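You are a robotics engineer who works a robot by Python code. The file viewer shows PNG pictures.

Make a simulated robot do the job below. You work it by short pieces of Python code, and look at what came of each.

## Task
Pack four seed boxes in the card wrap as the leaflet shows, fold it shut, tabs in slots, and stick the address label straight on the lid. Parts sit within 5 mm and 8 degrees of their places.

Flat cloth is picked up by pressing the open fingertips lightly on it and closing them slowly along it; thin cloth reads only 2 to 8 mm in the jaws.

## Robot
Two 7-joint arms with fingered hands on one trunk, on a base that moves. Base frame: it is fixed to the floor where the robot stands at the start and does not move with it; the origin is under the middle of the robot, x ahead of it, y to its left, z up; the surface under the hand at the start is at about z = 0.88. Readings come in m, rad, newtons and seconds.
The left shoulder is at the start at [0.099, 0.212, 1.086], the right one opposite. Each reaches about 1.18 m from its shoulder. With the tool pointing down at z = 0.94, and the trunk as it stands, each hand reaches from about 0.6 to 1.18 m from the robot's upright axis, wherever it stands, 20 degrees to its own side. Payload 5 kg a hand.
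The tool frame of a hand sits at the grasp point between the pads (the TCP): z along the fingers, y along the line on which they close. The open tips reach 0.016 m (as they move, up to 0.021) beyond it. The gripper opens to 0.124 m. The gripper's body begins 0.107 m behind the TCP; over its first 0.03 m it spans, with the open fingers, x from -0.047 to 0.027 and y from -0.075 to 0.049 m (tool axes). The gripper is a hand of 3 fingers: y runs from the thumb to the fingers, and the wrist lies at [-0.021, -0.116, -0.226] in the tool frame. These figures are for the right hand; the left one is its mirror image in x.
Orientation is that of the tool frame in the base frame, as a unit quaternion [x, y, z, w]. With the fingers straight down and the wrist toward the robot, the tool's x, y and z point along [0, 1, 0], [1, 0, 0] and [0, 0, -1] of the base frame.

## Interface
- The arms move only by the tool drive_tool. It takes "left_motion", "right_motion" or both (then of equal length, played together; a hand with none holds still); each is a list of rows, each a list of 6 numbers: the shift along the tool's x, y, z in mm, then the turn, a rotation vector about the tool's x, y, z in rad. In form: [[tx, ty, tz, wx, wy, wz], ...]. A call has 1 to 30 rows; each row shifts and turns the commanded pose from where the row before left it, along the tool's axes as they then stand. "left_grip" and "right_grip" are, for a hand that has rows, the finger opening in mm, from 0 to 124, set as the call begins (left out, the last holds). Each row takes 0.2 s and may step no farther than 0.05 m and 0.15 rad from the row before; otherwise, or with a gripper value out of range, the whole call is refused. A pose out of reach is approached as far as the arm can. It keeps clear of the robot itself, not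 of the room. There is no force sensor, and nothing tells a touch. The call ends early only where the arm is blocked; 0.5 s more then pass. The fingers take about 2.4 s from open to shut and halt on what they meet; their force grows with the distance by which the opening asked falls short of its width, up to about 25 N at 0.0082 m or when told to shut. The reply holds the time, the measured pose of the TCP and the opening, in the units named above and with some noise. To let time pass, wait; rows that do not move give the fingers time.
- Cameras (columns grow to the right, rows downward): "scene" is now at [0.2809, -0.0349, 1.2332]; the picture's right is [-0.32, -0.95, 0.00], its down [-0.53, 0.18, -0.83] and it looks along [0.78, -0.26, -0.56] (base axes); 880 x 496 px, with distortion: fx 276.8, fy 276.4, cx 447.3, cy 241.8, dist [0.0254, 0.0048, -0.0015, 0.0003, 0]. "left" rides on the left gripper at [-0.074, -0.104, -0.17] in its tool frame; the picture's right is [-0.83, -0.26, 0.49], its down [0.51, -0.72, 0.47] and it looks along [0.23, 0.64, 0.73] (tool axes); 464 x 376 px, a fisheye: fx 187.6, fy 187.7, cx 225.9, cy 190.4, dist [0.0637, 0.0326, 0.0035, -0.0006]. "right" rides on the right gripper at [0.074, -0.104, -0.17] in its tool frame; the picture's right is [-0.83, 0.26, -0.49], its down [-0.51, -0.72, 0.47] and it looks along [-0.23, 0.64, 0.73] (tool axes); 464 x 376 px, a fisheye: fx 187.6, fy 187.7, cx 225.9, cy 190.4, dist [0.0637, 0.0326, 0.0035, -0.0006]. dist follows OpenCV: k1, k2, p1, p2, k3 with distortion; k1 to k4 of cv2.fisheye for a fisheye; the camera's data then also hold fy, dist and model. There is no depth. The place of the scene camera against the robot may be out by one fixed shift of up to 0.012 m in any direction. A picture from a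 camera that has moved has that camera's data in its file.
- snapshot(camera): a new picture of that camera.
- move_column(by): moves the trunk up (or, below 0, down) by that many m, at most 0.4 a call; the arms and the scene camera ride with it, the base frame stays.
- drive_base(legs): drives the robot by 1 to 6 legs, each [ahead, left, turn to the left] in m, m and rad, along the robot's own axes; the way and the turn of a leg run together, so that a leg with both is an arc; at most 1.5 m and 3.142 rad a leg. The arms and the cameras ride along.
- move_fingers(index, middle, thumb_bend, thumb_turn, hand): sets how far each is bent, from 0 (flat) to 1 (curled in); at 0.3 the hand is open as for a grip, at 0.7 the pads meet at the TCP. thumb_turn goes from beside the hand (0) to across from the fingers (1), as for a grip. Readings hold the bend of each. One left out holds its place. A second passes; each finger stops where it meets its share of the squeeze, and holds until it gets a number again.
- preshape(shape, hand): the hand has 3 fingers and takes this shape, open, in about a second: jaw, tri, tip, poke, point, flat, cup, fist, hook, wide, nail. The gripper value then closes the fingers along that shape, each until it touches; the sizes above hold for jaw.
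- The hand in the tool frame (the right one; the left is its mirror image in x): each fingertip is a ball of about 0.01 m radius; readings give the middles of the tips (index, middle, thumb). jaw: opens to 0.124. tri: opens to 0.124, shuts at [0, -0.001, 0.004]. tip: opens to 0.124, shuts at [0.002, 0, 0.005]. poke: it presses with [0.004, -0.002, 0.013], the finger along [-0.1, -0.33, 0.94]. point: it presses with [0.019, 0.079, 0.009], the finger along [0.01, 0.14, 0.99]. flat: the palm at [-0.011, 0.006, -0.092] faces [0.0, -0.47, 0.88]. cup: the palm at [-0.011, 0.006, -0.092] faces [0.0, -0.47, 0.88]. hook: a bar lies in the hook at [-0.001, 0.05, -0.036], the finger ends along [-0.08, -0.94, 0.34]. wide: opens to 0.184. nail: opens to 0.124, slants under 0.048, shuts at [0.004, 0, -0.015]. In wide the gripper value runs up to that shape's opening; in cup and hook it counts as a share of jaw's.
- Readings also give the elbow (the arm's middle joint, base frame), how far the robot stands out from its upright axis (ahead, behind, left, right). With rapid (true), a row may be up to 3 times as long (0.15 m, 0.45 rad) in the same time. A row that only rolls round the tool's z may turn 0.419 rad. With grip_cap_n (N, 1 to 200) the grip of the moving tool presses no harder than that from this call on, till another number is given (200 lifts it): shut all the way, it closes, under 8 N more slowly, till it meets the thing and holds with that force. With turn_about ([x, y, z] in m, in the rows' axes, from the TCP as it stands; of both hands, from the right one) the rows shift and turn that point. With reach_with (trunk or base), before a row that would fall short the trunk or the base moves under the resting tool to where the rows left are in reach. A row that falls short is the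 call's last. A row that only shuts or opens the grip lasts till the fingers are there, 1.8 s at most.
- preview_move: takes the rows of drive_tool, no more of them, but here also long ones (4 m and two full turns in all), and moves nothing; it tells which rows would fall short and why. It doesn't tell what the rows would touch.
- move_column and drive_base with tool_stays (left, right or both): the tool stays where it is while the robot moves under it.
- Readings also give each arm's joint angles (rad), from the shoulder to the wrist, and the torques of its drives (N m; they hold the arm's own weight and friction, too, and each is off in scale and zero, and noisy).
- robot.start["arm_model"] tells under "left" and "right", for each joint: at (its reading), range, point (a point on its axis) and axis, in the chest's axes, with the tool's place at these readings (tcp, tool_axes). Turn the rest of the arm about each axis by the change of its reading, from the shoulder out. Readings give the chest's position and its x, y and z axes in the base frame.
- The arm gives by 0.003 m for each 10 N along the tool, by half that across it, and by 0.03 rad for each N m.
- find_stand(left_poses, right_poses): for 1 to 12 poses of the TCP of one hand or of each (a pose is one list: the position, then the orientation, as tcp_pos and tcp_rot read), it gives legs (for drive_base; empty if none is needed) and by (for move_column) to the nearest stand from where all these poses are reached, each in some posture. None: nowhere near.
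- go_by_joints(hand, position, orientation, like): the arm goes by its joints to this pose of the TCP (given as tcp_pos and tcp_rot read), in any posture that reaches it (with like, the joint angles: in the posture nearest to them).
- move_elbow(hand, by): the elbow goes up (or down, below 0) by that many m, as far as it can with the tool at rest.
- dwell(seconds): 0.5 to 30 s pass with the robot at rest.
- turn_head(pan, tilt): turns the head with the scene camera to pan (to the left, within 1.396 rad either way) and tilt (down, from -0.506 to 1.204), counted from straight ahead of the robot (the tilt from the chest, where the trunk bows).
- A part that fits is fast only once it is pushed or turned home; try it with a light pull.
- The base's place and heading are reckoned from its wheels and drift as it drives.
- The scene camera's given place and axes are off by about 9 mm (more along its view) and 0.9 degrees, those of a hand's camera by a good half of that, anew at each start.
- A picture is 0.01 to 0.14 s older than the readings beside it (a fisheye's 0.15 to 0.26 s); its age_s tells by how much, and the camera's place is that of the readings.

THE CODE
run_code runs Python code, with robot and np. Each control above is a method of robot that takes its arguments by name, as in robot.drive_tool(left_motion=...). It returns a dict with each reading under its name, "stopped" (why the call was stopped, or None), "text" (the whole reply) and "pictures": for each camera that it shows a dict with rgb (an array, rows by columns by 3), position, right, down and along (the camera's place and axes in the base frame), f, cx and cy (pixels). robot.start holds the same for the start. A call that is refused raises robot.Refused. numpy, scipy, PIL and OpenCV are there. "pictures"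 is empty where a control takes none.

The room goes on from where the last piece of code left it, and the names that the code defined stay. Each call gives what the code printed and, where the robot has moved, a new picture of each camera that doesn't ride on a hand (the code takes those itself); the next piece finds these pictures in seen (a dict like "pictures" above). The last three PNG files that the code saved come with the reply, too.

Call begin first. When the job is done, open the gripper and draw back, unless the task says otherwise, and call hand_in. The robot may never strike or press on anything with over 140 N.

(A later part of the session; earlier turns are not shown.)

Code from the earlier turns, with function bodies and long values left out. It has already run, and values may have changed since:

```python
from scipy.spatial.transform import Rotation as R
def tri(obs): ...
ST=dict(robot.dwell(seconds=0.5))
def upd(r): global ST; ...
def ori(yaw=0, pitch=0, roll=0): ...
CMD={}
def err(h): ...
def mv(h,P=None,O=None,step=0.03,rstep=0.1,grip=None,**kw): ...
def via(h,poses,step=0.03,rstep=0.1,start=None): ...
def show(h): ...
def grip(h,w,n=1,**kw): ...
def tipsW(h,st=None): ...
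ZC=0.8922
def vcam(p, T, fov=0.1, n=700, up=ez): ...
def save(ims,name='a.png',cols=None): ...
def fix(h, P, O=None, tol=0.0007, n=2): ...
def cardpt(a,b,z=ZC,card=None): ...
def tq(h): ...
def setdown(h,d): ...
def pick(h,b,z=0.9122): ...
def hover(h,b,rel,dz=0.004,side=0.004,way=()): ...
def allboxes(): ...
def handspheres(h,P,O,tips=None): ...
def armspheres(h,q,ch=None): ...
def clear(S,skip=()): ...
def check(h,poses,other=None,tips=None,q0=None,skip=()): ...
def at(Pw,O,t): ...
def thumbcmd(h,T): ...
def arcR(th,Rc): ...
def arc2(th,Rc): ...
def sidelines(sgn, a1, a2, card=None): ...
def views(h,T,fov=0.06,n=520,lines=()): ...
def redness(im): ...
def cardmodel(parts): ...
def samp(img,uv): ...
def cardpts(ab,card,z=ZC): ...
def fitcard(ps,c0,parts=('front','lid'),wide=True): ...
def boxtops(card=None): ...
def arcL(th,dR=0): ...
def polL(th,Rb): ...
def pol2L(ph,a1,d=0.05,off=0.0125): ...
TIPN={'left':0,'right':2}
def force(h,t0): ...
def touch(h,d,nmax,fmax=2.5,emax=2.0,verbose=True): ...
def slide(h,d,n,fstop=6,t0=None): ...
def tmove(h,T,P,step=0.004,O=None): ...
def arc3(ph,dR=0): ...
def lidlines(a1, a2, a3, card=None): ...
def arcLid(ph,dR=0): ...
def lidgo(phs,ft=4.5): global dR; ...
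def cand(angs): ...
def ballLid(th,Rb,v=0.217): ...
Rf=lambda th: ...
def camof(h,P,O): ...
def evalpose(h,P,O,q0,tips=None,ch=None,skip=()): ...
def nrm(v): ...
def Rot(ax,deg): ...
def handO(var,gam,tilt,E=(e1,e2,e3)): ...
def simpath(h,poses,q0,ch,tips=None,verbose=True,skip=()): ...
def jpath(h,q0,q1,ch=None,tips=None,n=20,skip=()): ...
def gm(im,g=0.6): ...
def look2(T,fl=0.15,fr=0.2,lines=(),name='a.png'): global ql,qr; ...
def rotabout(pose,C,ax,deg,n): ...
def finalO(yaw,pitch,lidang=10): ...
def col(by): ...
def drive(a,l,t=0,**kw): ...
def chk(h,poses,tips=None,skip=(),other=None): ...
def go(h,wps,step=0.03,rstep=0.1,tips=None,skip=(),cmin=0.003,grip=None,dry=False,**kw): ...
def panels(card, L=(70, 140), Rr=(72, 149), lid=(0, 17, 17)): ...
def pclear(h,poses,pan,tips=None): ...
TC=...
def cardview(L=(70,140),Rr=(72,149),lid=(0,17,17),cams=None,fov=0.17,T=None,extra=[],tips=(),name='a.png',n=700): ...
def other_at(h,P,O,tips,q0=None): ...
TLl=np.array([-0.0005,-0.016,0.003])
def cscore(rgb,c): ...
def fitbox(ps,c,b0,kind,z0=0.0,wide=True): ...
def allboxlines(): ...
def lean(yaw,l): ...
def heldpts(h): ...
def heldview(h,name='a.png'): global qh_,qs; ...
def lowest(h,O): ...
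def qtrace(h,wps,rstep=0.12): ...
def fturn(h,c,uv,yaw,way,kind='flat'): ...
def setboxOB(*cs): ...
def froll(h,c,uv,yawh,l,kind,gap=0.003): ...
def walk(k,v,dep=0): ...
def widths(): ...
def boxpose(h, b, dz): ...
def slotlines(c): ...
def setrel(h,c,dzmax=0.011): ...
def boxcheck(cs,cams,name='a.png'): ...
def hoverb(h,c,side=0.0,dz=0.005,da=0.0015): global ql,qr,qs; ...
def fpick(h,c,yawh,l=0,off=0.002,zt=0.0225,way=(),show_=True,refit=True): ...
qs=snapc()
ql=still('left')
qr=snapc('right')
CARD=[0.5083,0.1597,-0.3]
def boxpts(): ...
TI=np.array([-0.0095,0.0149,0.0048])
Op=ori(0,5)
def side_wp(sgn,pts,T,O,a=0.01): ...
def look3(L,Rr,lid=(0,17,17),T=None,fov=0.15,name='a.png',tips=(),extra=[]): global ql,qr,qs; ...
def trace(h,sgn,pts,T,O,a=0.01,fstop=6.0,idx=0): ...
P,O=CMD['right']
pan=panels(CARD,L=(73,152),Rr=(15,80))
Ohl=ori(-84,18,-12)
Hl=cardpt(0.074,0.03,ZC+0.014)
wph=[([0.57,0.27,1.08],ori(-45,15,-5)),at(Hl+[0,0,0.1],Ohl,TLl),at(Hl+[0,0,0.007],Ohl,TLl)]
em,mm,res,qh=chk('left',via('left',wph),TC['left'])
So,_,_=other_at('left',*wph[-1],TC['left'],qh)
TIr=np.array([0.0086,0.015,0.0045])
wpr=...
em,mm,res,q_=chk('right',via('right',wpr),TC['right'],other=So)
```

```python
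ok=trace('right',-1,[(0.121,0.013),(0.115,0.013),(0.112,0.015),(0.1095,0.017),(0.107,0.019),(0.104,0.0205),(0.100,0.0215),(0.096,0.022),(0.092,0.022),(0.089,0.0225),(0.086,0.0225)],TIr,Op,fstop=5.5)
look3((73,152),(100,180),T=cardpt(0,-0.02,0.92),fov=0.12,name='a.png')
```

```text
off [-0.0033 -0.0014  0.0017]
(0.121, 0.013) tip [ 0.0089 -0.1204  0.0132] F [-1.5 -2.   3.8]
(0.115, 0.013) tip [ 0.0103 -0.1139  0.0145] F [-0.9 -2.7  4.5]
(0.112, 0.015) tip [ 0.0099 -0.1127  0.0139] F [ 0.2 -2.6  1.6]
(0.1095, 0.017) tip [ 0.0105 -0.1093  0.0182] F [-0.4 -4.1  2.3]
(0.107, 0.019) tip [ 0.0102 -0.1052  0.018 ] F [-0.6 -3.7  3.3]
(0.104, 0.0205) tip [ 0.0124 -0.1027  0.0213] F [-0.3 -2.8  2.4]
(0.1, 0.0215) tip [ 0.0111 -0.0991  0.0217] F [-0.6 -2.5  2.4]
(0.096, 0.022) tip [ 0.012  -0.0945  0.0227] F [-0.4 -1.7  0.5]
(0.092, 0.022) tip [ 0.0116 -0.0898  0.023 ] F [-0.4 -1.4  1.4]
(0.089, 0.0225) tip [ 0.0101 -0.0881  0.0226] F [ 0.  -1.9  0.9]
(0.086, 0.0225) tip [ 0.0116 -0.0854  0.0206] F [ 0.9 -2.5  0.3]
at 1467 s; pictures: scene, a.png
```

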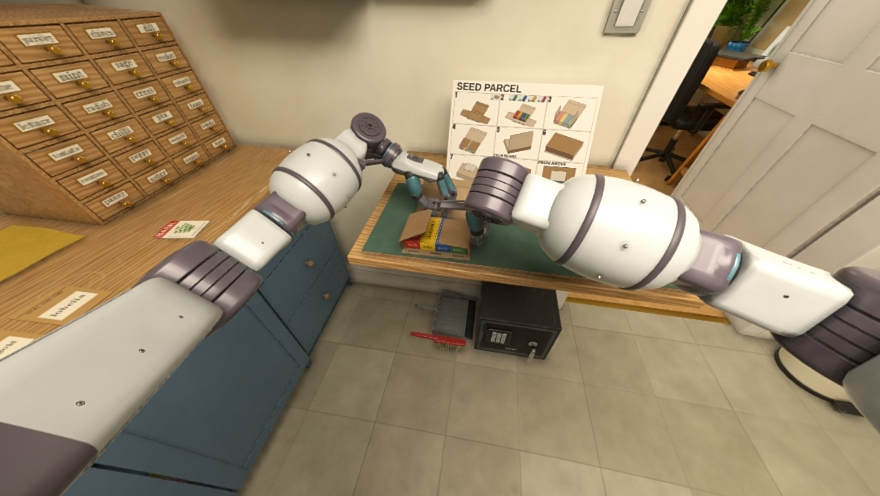

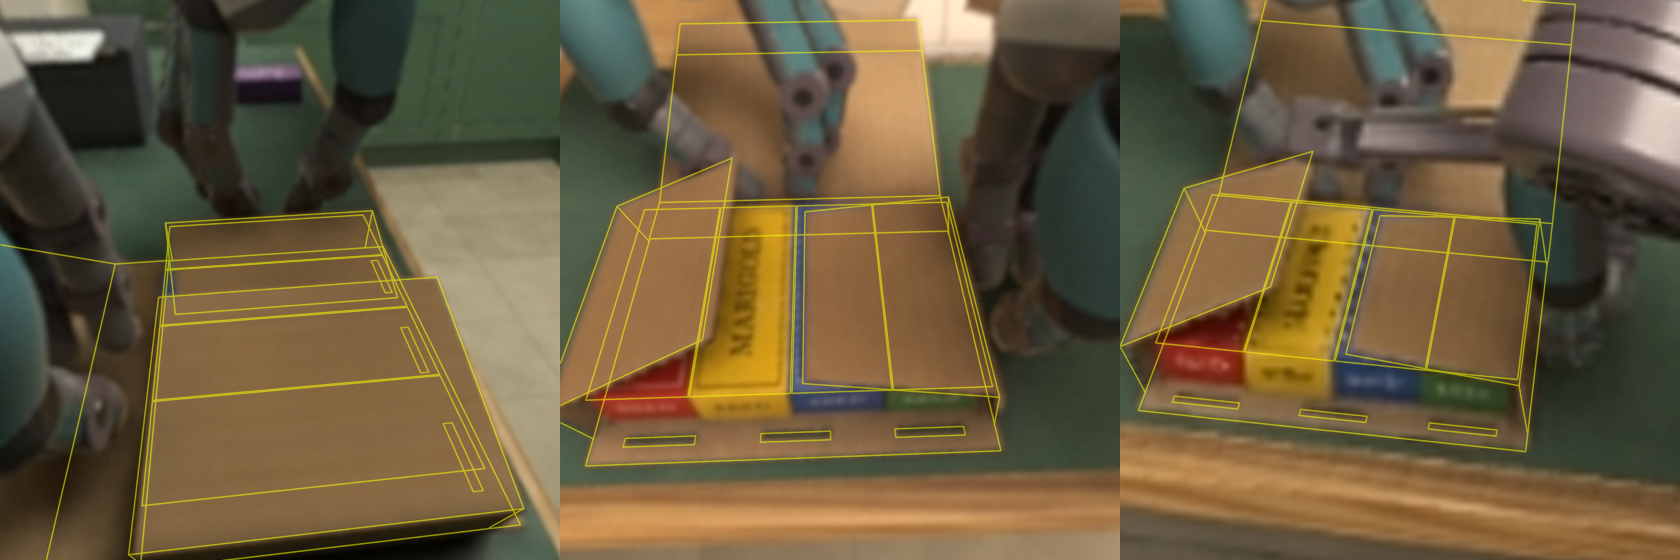

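```python
t0=tq('right'); slide('right',[0,0.001,0],2,fstop=3,t0=t0)
upd(robot.dwell(seconds=3))
look3((73,152),(104,180),T=cardpt(0,-0.02,0.92),fov=0.12,name='a.png')
go('right',side_wp(-1,[(0.115,0.023),(0.125,0.08),(0.09,0.15)],TIr,Op),tips=TC['right'],step=0.01)
look3((73,152),(74,154),T=cardpt(0,-0.0,0.92),fov=0.12,name='b.png')
```

```text
[0.5176 0.0746 0.915 ] e [-2.6 -0.5  1.2] F [-0.  -0.6 -2.2] [0.68, 0.67, 0.67, 1.0]
[0.5199 0.074  0.9141] e [-0.2 -1.6  1.4] F [-0.8 -1.7  0.2] [0.67, 0.67, 0.67, 1.0]
right OK ik 0.0001 marg 0.35 {'table': 0.011} [ 1.81  0.54 -1.22  1.98  0.74 -1.66  1.24]
at 1477 s; pictures: scene, a.png, b.png
```

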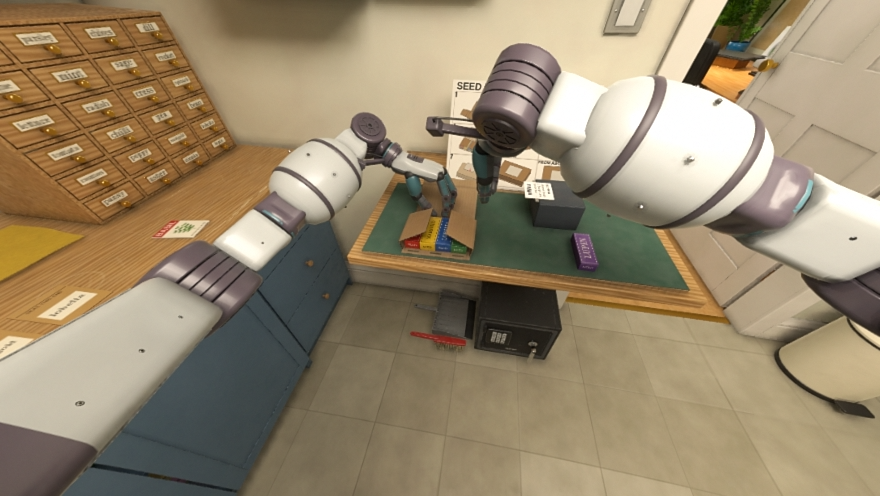

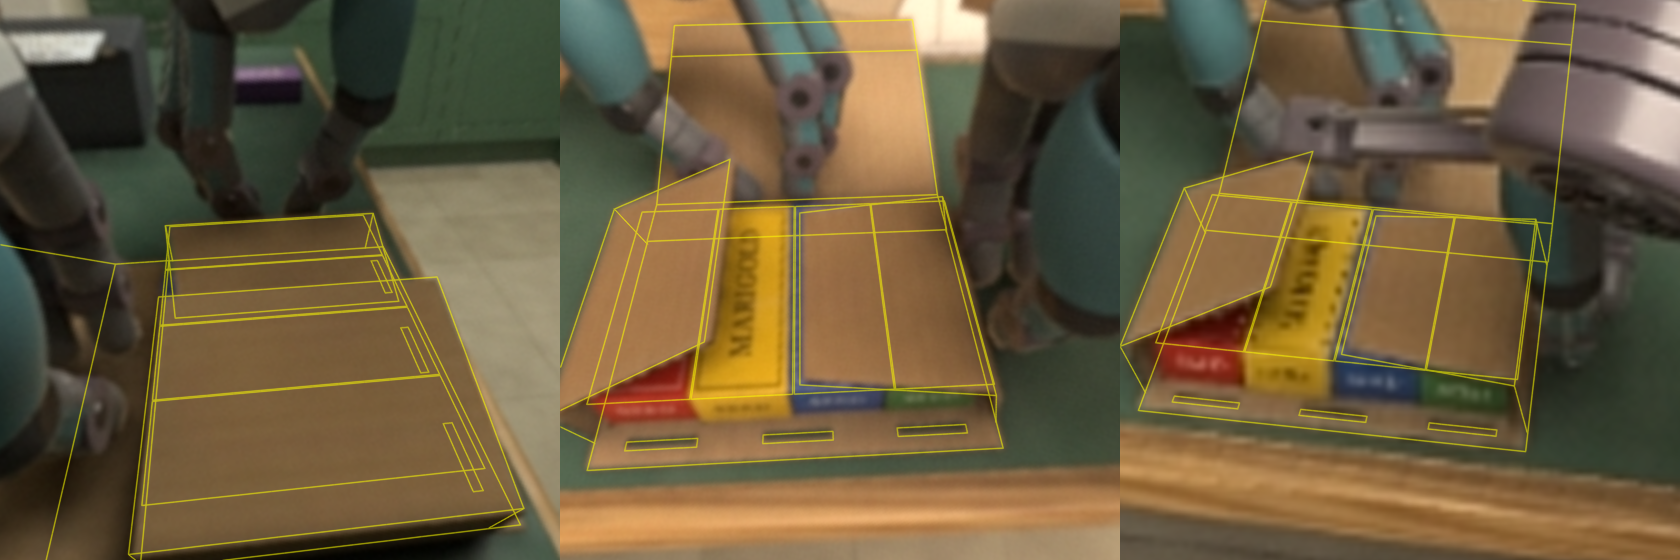

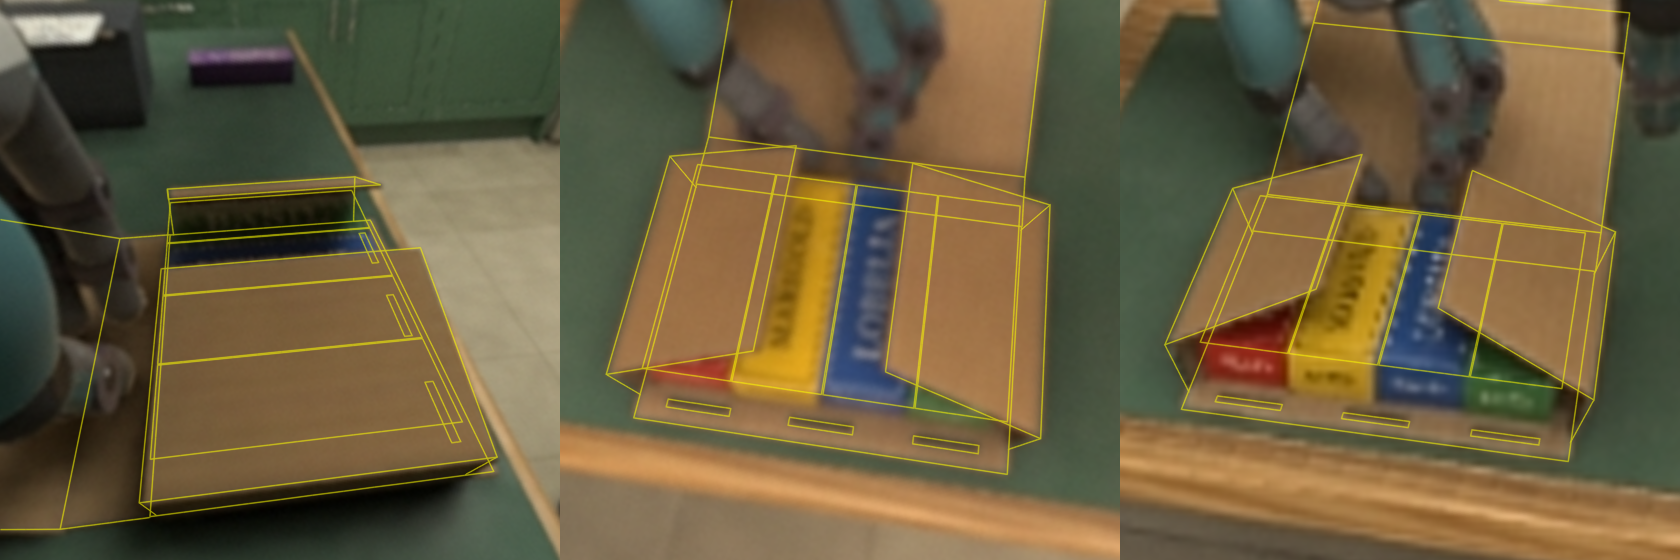

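```python
TH50=[[0.0085,0.0345,0.005],[-0.016,0.0345,0.005],[0,-0.0345,0.004]]
TOL=[[-0.008,0.071,0.004],[0.016,0.072,0.005],[0.001,-0.071,0.001]]
TIo=np.array(TOL[0])
def Hpose(leanv,pit,z=0.039,yaw=90):
    O=Rot([0,1,0],-leanv)@ori(yaw,pit); return at(cardpt(-0.036,0.035,ZC+z),O,np.array(TH50[0]))
sweep=[(0.232,0.10),(0.232,0.030),(0.222,0.040),(0.205,0.068),(0.1785,0.096),(0.145,0.118),(0.107,0.130),(0.069,0.132),(0.024,0.125),(-0.012,0.108)]
for leanv,pit,yaw in ((45,5,90),(52,6,90),(52,6,75),(40,4,90)):
    P,O=Hpose(leanv,pit,yaw=yaw); tp=P+np.array(TH50)@O.T-cardpt(0,0)
    wph=[(P+[0,-0.08,0.13],Rot([0,1,0],-20)@ori(45,5)),(P+[0,0,0.07],O),(P,O)]
    em,mm,res,qh=chk('right',via('right',wph),TH50,other=np.array([[0,0,5,0.1]])); print(leanv,pit,yaw,'tips',tp.round(3).tolist(),round(em,4),round(mm,2),{k:round(float(v),3) for k,v in res.items() if v<0.05},qh.round(2))
    So,_,_=other_at('right',P,O,TH50,qh)
    for al in (130,140):
        print('   lid',al,end=''); pclear('right',[(P,O)],{k:v for k,v in panels(CARD,lid=(95,al,al+5)).items() if k in('lid','front')},TH50)
    for yl in (-35,-50):
        wpl=[(CMD['left'][0]+[0,0,0.14],CMD['left'][1])]+[at(cardpt(a,0.05,ZC+z),ori(yl,0),TIo) for a,z in sweep]
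        em,mm,res,q_=chk('left',via('left',wpl),TOL,other=lambda i: So if i>8 else np.array([[0,0,5,0.1]]),skip=('table',)); print('   L',yl,round(em,4),round(mm,2),{k:round(float(v),3) for k,v in res.items() if v<0.06},q_.round(2))
```

```text
45 5 90 tips [[-0.036, 0.035, 0.039], [-0.018, 0.035, 0.056], [-0.026, -0.034, 0.041]] 0.0 0.38 {'table': 0.031} [ 1.82  0.62 -1.58  2.02  0.65 -0.69 -0.14]
   lid 130  panels {'lid': 0.025, 'front': 0.027}
   lid 140  panels {'lid': 0.009, 'front': 0.003}
   L -35 0.0 0.43 {'leaf': 0.037, 'other': 0.019} [ 1.45  0.99 -0.83  2.08  1.19 -1.29  0.32]
   L -50 0.0 0.43 {'leaf': 0.032, 'other': 0.019} [ 1.45  0.97 -0.79  1.96  1.38 -1.28 -0.05]
52 6 90 tips [[-0.036, 0.035, 0.039], [-0.021, 0.035, 0.058], [-0.026, -0.034, 0.042]] 0.0 0.38 {'table': 0.031} [ 1.78  0.64 -1.58  2.06  0.44 -0.67 -0.08]
   lid 130  panels {'lid': 0.025}
   lid 140  panels {'lid': 0.013, 'front': 0.011}
   L -35 0.0 0.43 {'leaf': 0.037, 'other': 0.022} [ 1.45  0.99 -0.83  2.08  1.19 -1.29  0.32]
   L -50 0.0 0.43 {'leaf': 0.032, 'other': 0.022} [ 1.45  0.97 -0.79  1.96  1.38 -1.28 -0.05]
52 6 75 tips [[-0.036, 0.035, 0.039], [-0.021, 0.029, 0.058], [-0.037, -0.033, 0.028]] 0.0 0.34 {'table': 0.019} [ 1.62  0.65 -1.5   2.09  0.09 -0.73  0.26]
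   lid 130  panels {'lid': 0.026, 'front': 0.03}
   lid 140  panels {'lid': 0.01, 'front': 0.008}
   L -35 0.0 0.43 {'leaf': 0.037, 'other': 0.022} [ 1.45  0.99 -0.83  2.08  1.19 -1.29  0.32]
   L -50 0.0 0.43 {'leaf': 0.032, 'other': 0.022} [ 1.45  0.97 -0.79  1.96  1.38 -1.28 -0.05]
40 4 90 tips [[-0.036, 0.035, 0.039], [-0.017, 0.035, 0.055], [-0.027, -0.034, 0.042]] 0.0 0.38 {'table': 0.031} [ 1.84  0.61 -1.57  1.99  0.79 -0.71 -0.18]
   lid 130  panels {'lid': 0.024, 'front': 0.021}
   lid 140  panels {'lid': 0.005, 'front': -0.003}
   L -35 0.0 0.43 {'leaf': 0.037, 'other': 0.016} [ 1.45  0.99 -0.83  2.08  1.19 -1.29  0.32]
   L -50 0.0 0.43 {'leaf': 0.032, 'other': 0.016} [ 1.45  0.97 -0.79  1.96  1.38 -1.28 -0.05]
at 1477 s; pictures: none, as the robot has not moved
```

```python
PH,OH=Hpose(50,6)
go('right',[(PH+[0,-0.08,0.13],Rot([0,1,0],-20)@ori(45,5)),(PH+[0,0,0.05],OH)],tips=TH50,grip=50)
fix('right',PH+[0,0,0.05]); print(ST['right_fingertips'],(tipsW('right')-cardpt(0,0)).round(4))
go('right',[(CMD['right'][0]-[0,0,0.042],OH)],step=0.006,tips=TH50)
TIPN['right']=0
touch('right',[0,0,-0.002],8,fmax=3.0); print((tipsW('right')-cardpt(0,0)).round(4))
look3((85,179),(84,176),T=cardpt(0,0,0.92),fov=0.13,tips=['right'])
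```

```text
right OK ik 0.0000 marg 0.38 {} [ 1.88  0.64 -1.58  2.07  0.6  -0.7  -0.1 ]
[[0.0092, 0.0352, 0.0057], [-0.0157, 0.0338, 0.0055], [0.0008, -0.0358, 0.0042]] [[-0.0352  0.0354  0.0879]
 [-0.0193  0.034   0.107 ]
 [-0.0252 -0.0354  0.0905]]
right OK ik 0.0001 marg 0.44 {'table': 0.038} [ 1.81  0.64 -1.6   2.05  0.51 -0.67 -0.08]
[0.4711 0.1953 0.9347] e [-0.7  0.5 -0.4] F [ 2.4  2.7 -1.7] [0.54, 0.54, 0.55, 1.0]
[0.4719 0.1954 0.934 ] e [0.1 0.6 0.9] F [ 0.9  0.6 -0. ] [0.54, 0.54, 0.55, 1.0]
[0.472  0.1961 0.9309] e [ 0.3  1.2 -0.2] F [ 0.6  0.7 -0.1] [0.54, 0.54, 0.55, 1.0]
[0.4727 0.1956 0.9313] e [1.  0.9 1. ] F [2.4 2.4 0.3] [0.54, 0.54, 0.55, 1.0]
[0.4719 0.1944 0.9306] e [-0.2  0.8  2. ] F [1.1 0.6 4.4] [0.54, 0.54, 0.55, 1.0]
[[-0.0364  0.0347  0.0384]
 [-0.0209  0.0344  0.0563]
 [-0.0268 -0.0348  0.0393]]
at 1488 s; pictures: scene, a.png
```

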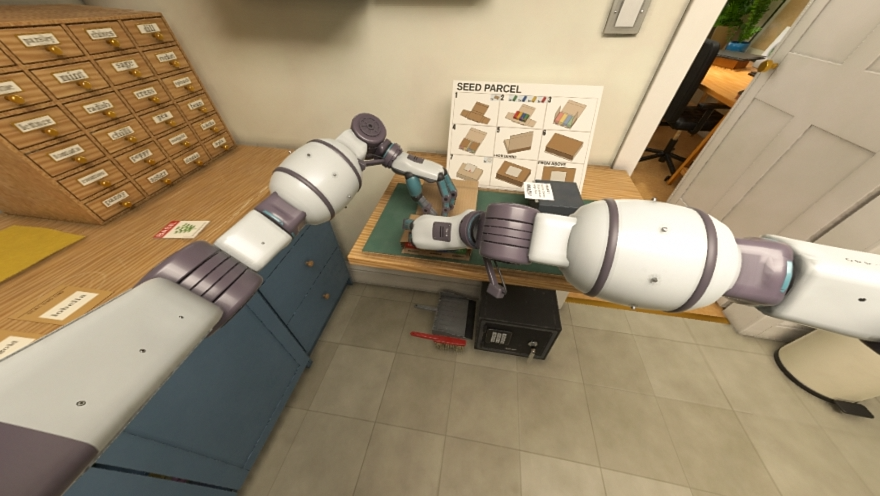

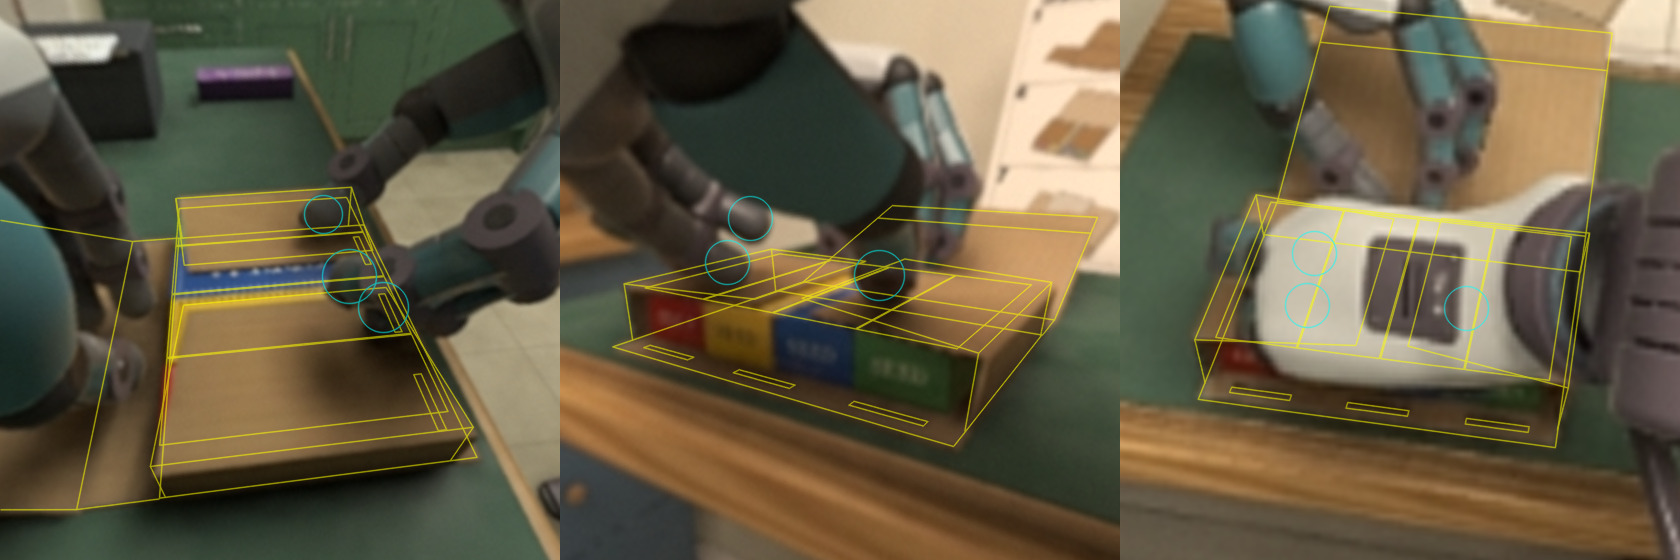

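```python
mv('right',CMD['right'][0]+[0,0,-0.0012]); show('right')
P,O=CMD['left']
go('left',[(P+[0.002,0,0.012],O)],step=0.005,tips=TC['left'],skip=('table',))
go('left',[(P+[0.01,0.02,0.11],O)],tips=TC['left'])
OS=ori(-35,0)
def swp(a,z,b=0.055,O=None): return at(cardpt(a,b,ZC+z),OS if O is None else O,TIo)
go('left',[swp(0.22,0.13),swp(0.236,0.09)],tips=TOL,grip=124); grip('left',None,2)
print(ST['left_fingertips'],(tipsW('left')-cardpt(0,0)).round(4))
pan=panels(CARD,L=(85,180),Rr=(85,180))
pclear('left',[swp(0.236,0.03),swp(0.236,0.06)],pan,ST['left_fingertips'])
look3((85,180),(85,180),T=cardpt(0.15,0.03,0.93),fov=0.12,tips=['left'])
```

```text
right P [0.4753 0.1603 0.9375] err [-2.4  0.3  4.6] [ 0.58 -0.33  0.01] w 0.0474 q [1.78, 0.637, -1.581, 2.047, 0.475, -0.661, -0.084] elb [ 0.223 -0.407  1.124]
left OK ik 0.0000 marg 0.51 {} [ 1.48  0.49 -0.72  1.12  1.81 -1.5  -1.02]
left OK ik 0.0000 marg 0.42 {'table': 0.038} [ 1.59  0.51 -0.69  1.13  1.84 -1.58 -0.93]
left OK ik 0.0000 marg 0.48 {} [ 1.66  0.62 -0.9   1.3   1.19 -1.23 -0.1 ]
[[-0.0079, 0.0699, 0.0035], [0.0166, 0.0717, 0.0051], [0.0, -0.0718, 0.0022]] [[0.2345 0.0546 0.0909]
 [0.2502 0.0736 0.0893]
 [0.1235 0.1431 0.0918]]
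  panels {'front': 0.008}
at 1496 s; pictures: scene, a.png
```

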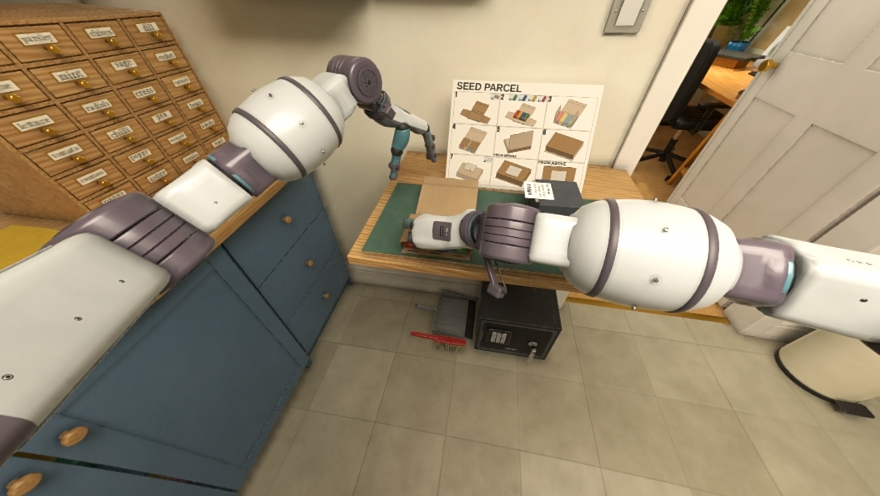

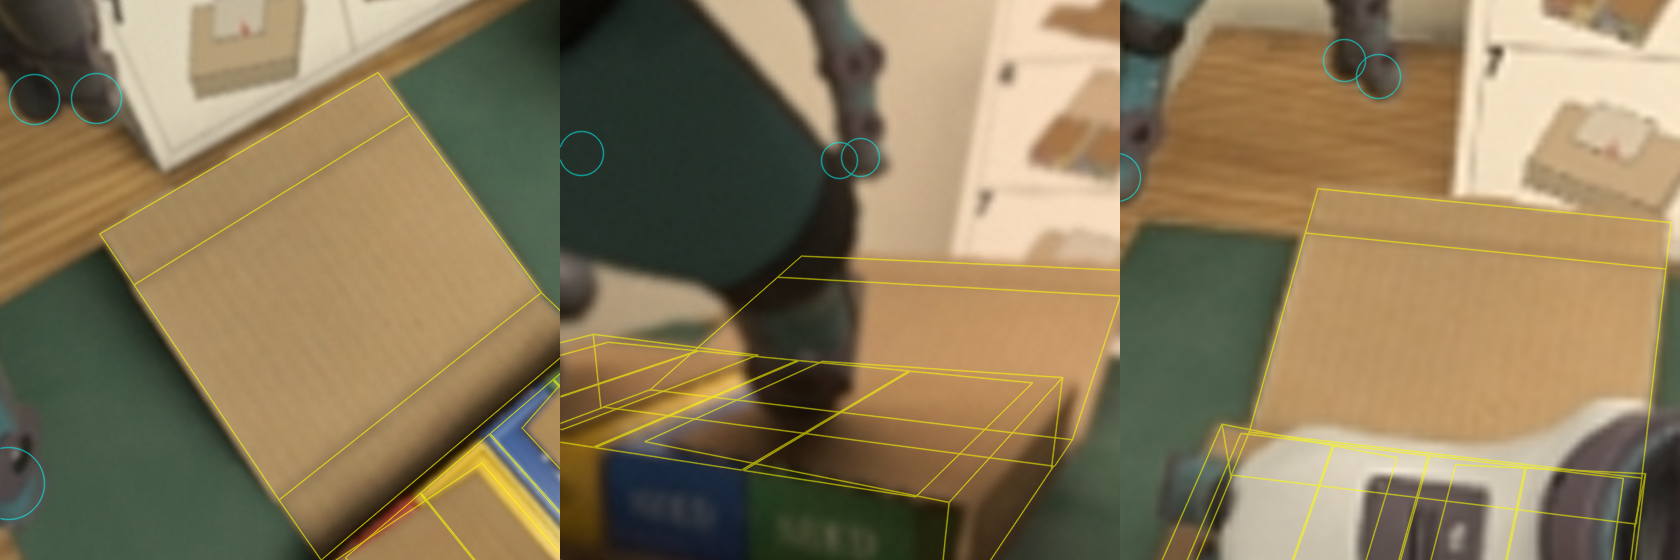

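```python
def sw(pts,step=0.007):
    go('left',[swp(a,z) for a,z in pts],tips=TOL,step=step,skip=('table',)); print('index',(tipsW('left')[0]-cardpt(0,0)).round(4),'holder',err('right')[0])
sw([(0.237,0.05),(0.236,0.022)]); 
sw([(0.229,0.024),(0.2214,0.039),(0.2064,0.0635),(0.180,0.0966)],0.005)
look3((85,180),(85,180),lid=(9,53,55),T=cardpt(0.08,0.02,0.95),fov=0.15,tips=['left'])
```

```text
left OK ik 0.0000 marg 0.77 {'leaf': 0.033} [ 1.57  0.61 -0.89  1.28  1.16 -1.16 -0.13]
index [0.2349 0.054  0.0227] holder [-1.4  0.5  4.7]
left OK ik 0.0000 marg 0.74 {'leaf': 0.036} [ 1.6   0.71 -0.87  1.51  1.18 -1.27 -0.  ]
index [0.168  0.0613 0.0943] holder [-1.3  0.4  4.8]
at 1506 s; pictures: scene, a.png
```

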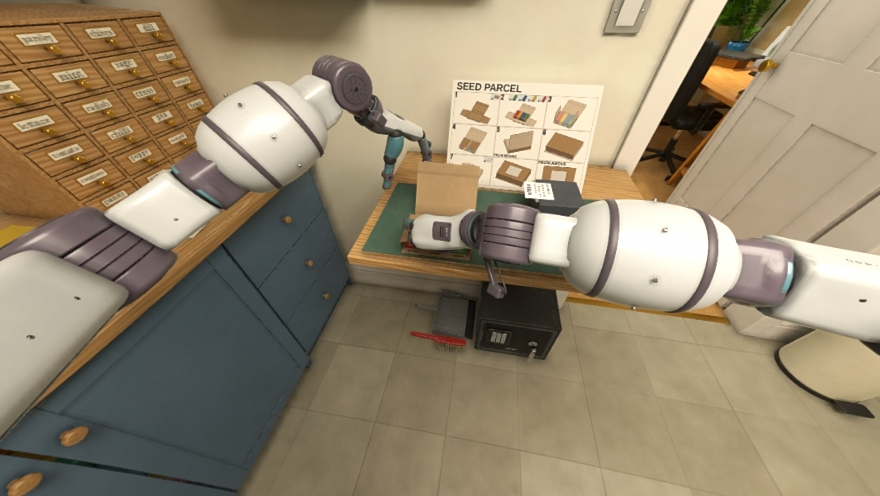

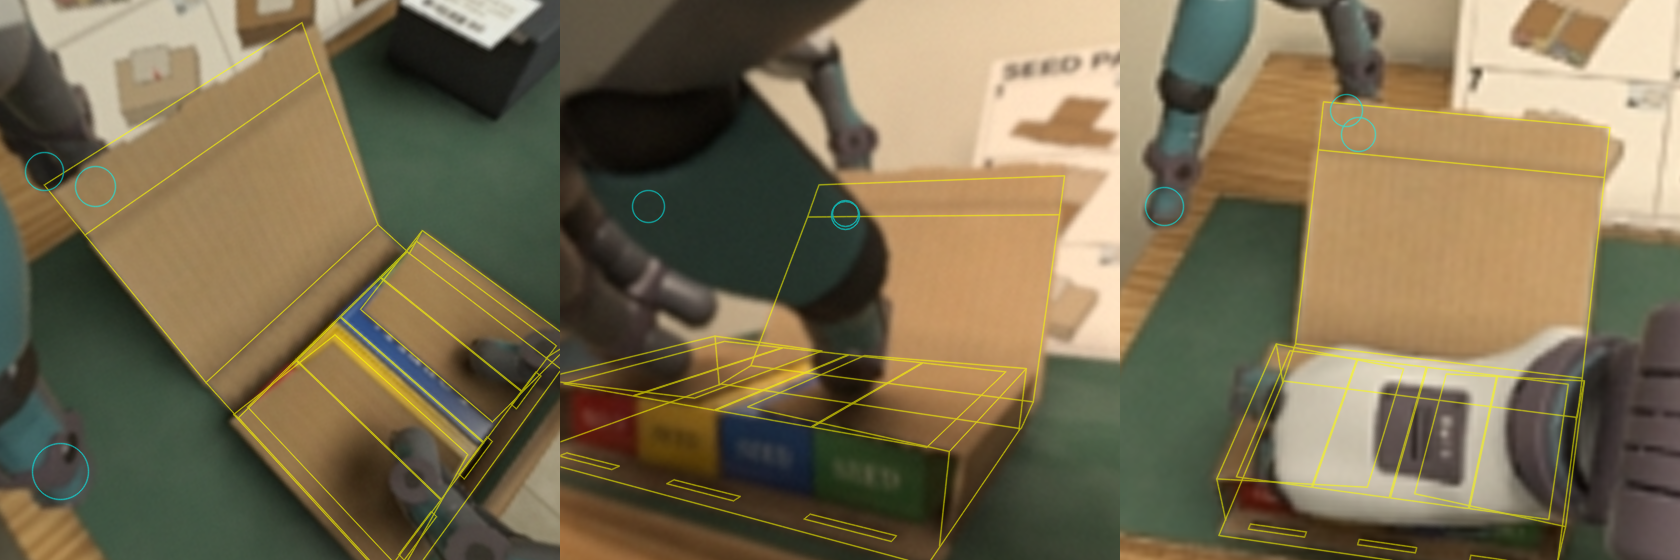

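```python
sw([(0.1464,0.122),(0.107,0.1385),(0.088,0.142)],0.006); print(ST['left_fingertips'][0],ST['left_bend'])
look3((85,180),(85,180),lid=(43,92,95),T=cardpt(0.04,0.02,0.97),fov=0.15,tips=['left'])
```

```text
left OK ik 0.0000 marg 0.66 {} [ 1.57  0.84 -0.83  1.8   1.22 -1.34  0.16]
index [0.0798 0.061  0.1406] holder [-2.4  1.6  4.2]
[-0.0081, 0.0621, 0.0059] [0.36, 0.3, 0.34, 0.98]
at 1513 s; pictures: scene, a.png
```

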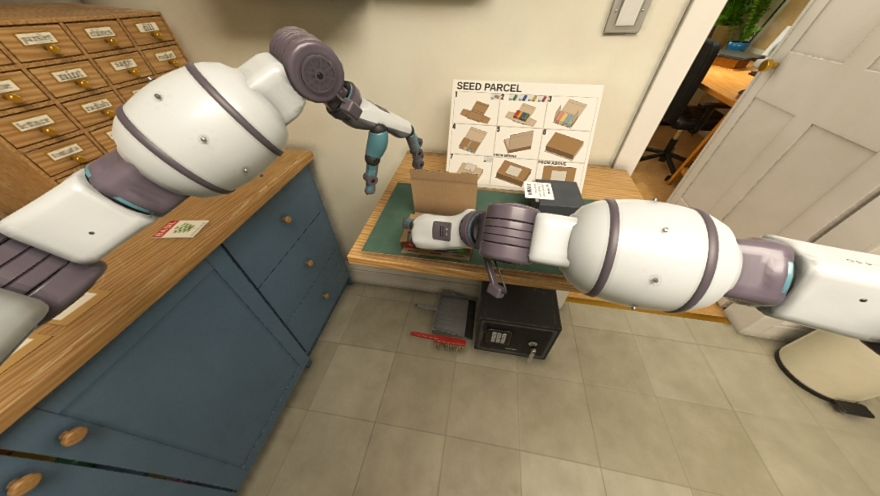

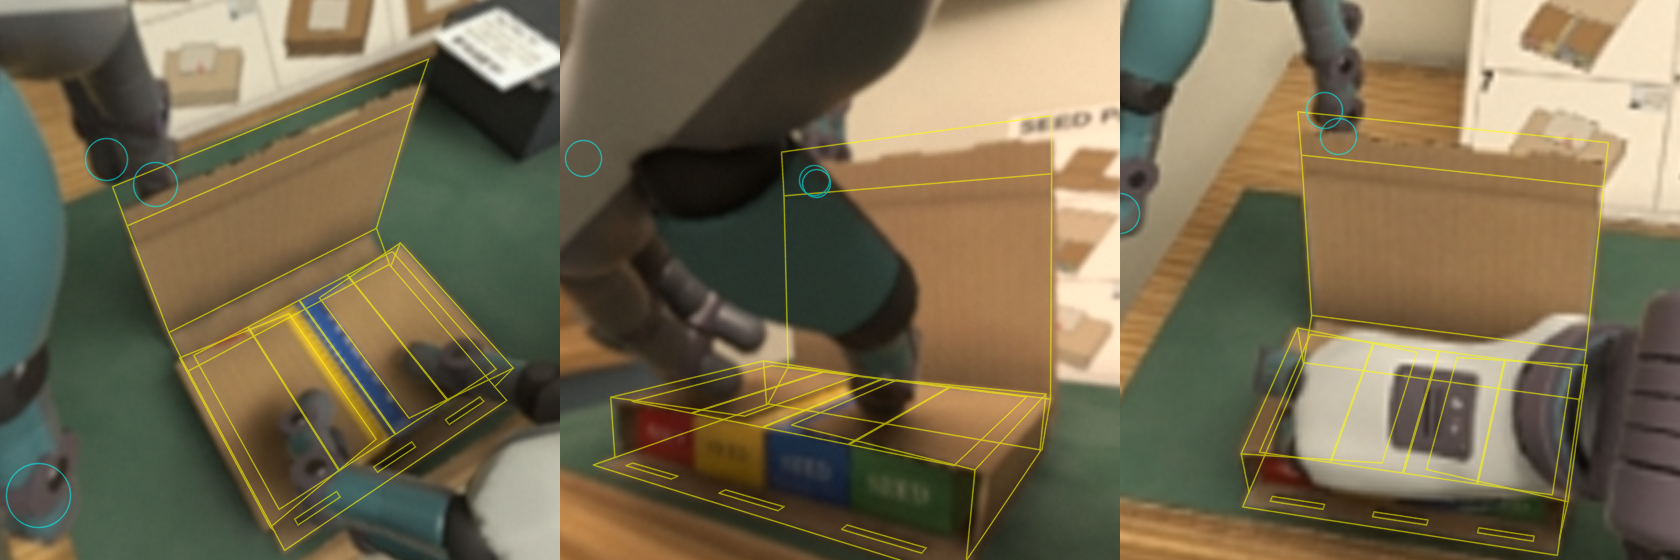

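```python
def V3(T,fov,n=560): return [vcam(x,T,fov,n) for x in (ql,qr,qs)]
v1,v2,v3=V3(cardpt(0.04,0.02,0.97),0.15)
for nm,o in {'tip':[(v1,(415,88)),(v2,(495,143)),(v3,(488,163))],'h3':[(v1,(409,122)),(v2,(495,190)),(v3,(484,200))]}.items():
    X,e=tri(o); print(nm,(X-cardpt(0,0)).round(4),e)
save([gm(vcam(ql,cardpt(0.07,0.0,0.93),0.11,800)['rgb'],0.7),gm(vcam(qr,cardpt(0.07,-0.06,0.95),0.11,800)['rgb'],0.7)])
```

```text
tip [ 0.0705 -0.0817  0.1431] [0.0034, 0.0021, 0.0015]
h3 [ 0.0697 -0.0821  0.1211] [0.0028, 0.0015, 0.0015]
at 1513 s; pictures: a.png
```

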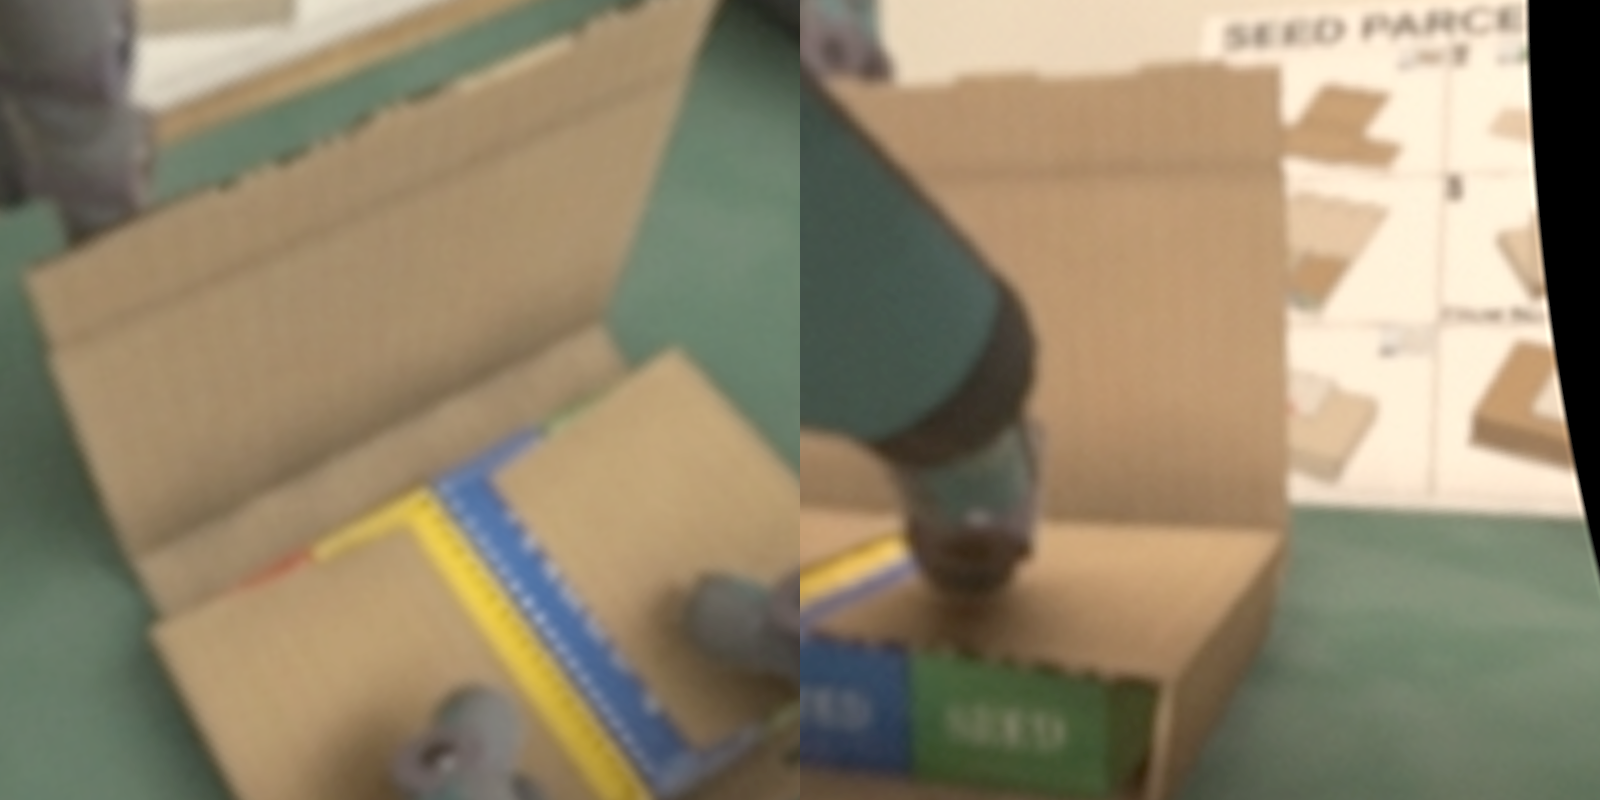

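```python
sw([(0.083,0.147)],0.003); print(ST['left_fingertips'][0],ST['left_bend'])
look3((85,180),(85,180),lid=(20,95,95),T=cardpt(0.06,0.02,0.98),fov=0.12,tips=['left'])
save([gm(vcam(x,tipsW('left')[0],0.035,500)['rgb'],0.7) for x in (ql,qr,qs)],'b.png')
```

```text
left OK ik 0.0000 marg 0.66 {} [ 1.58  0.85 -0.83  1.81  1.22 -1.35  0.17]
index [0.0752 0.0591 0.1471] holder [-2.4  1.6  4.3]
[-0.0079, 0.0621, 0.0056] [0.36, 0.3, 0.34, 0.98]
at 1517 s; pictures: scene, a.png, b.png
```

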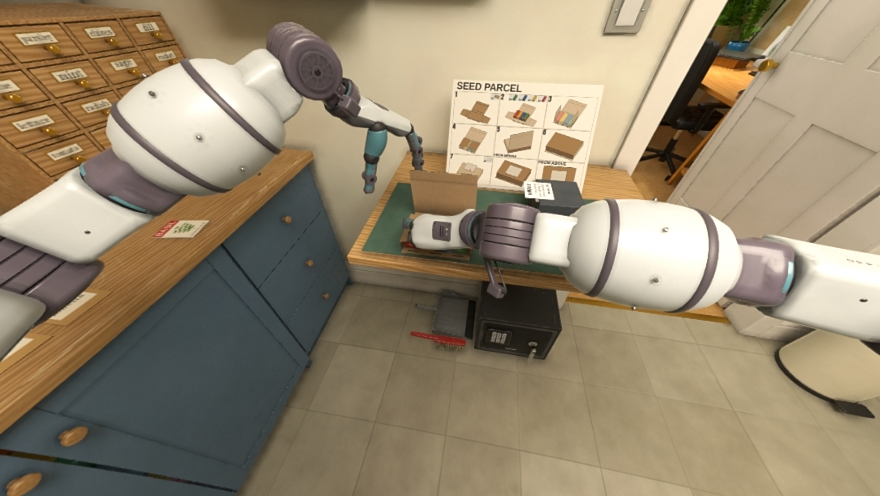

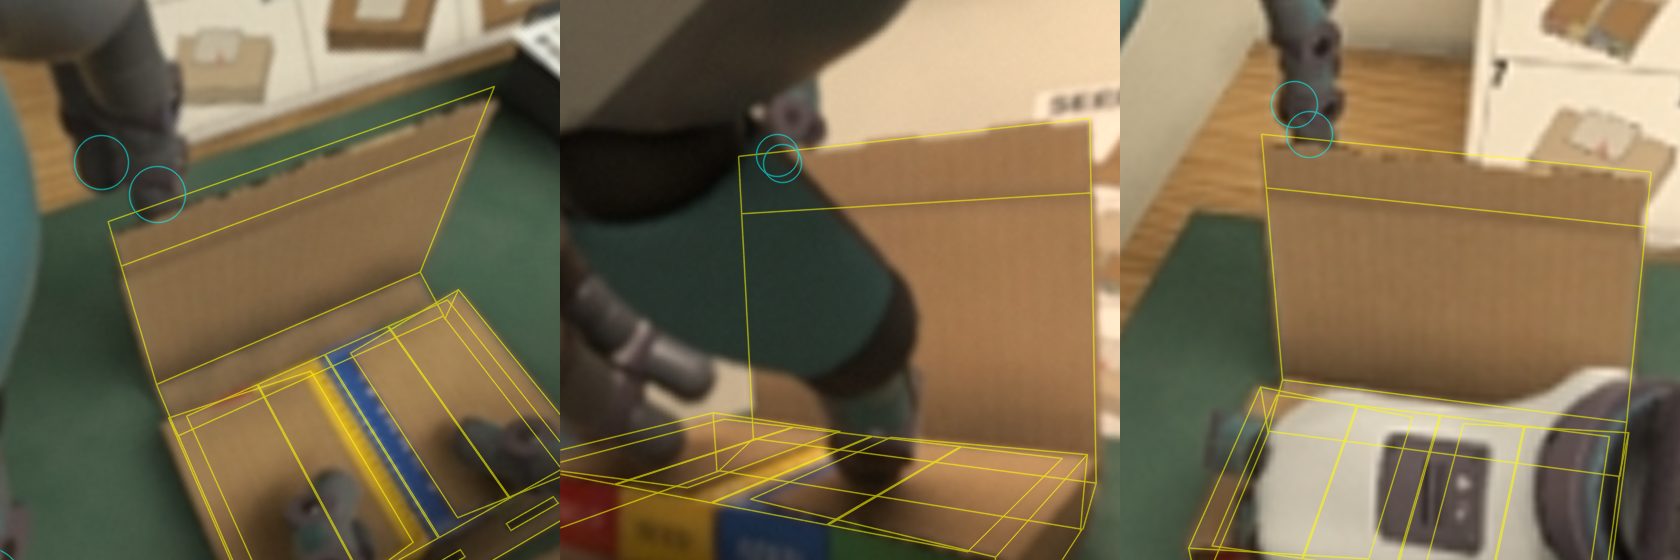

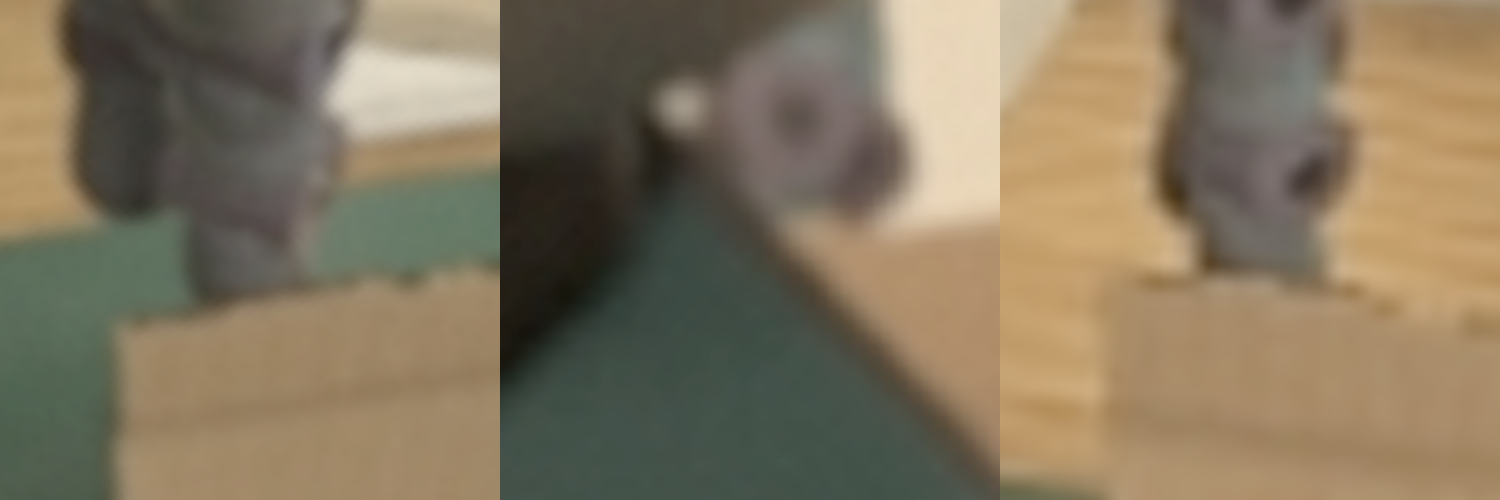

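```python
sw([(0.088,0.135),(0.098,0.115),(0.102,0.10)],0.005); print(ST['left_fingertips'][0],ST['left_bend'])
OS2=Rot([0,1,0],12)@ori(-90,0)
TIo2=np.array(ST['left_fingertips'][0]); tip0=thumbcmd('left',TIo2); print(tip0-cardpt(0,0))
ks=np.linspace(0,1,13)[1:]
rv=R.from_matrix(OS2@OS.T).as_rotvec()
wps=[at(tip0+np.array([0.003,-0.005,0])*k,R.from_rotvec(rv*k).as_matrix()@OS,TIo2) for k in ks]
go('left',wps,tips=ST['left_fingertips'],dry=True)
pclear('left',wps,{k:v for k,v in panels(CARD,lid=(15,88,88)).items() if k in('lid','front')},ST['left_fingertips'])
look3((85,180),(85,180),lid=(15,90,90),T=cardpt(0.06,0.02,0.97),fov=0.13,tips=['left'])
```

```text
left OK ik 0.0001 marg 0.66 {} [ 1.53  0.83 -0.85  1.76  1.18 -1.28  0.13]
index [0.0932 0.0583 0.0982] holder [-2.2  1.5  4. ]
[-0.0078, 0.063, 0.0069] [0.35, 0.3, 0.34, 0.98]
[0.09584808 0.05921762 0.0971    ]
left OK ik 0.0000 marg 0.24 {} [ 1.76  0.5  -0.88  0.91  1.71 -1.76 -1.09]
  panels {'lid': 0.0, 'front': 0.002}
at 1523 s; pictures: scene, a.png
```

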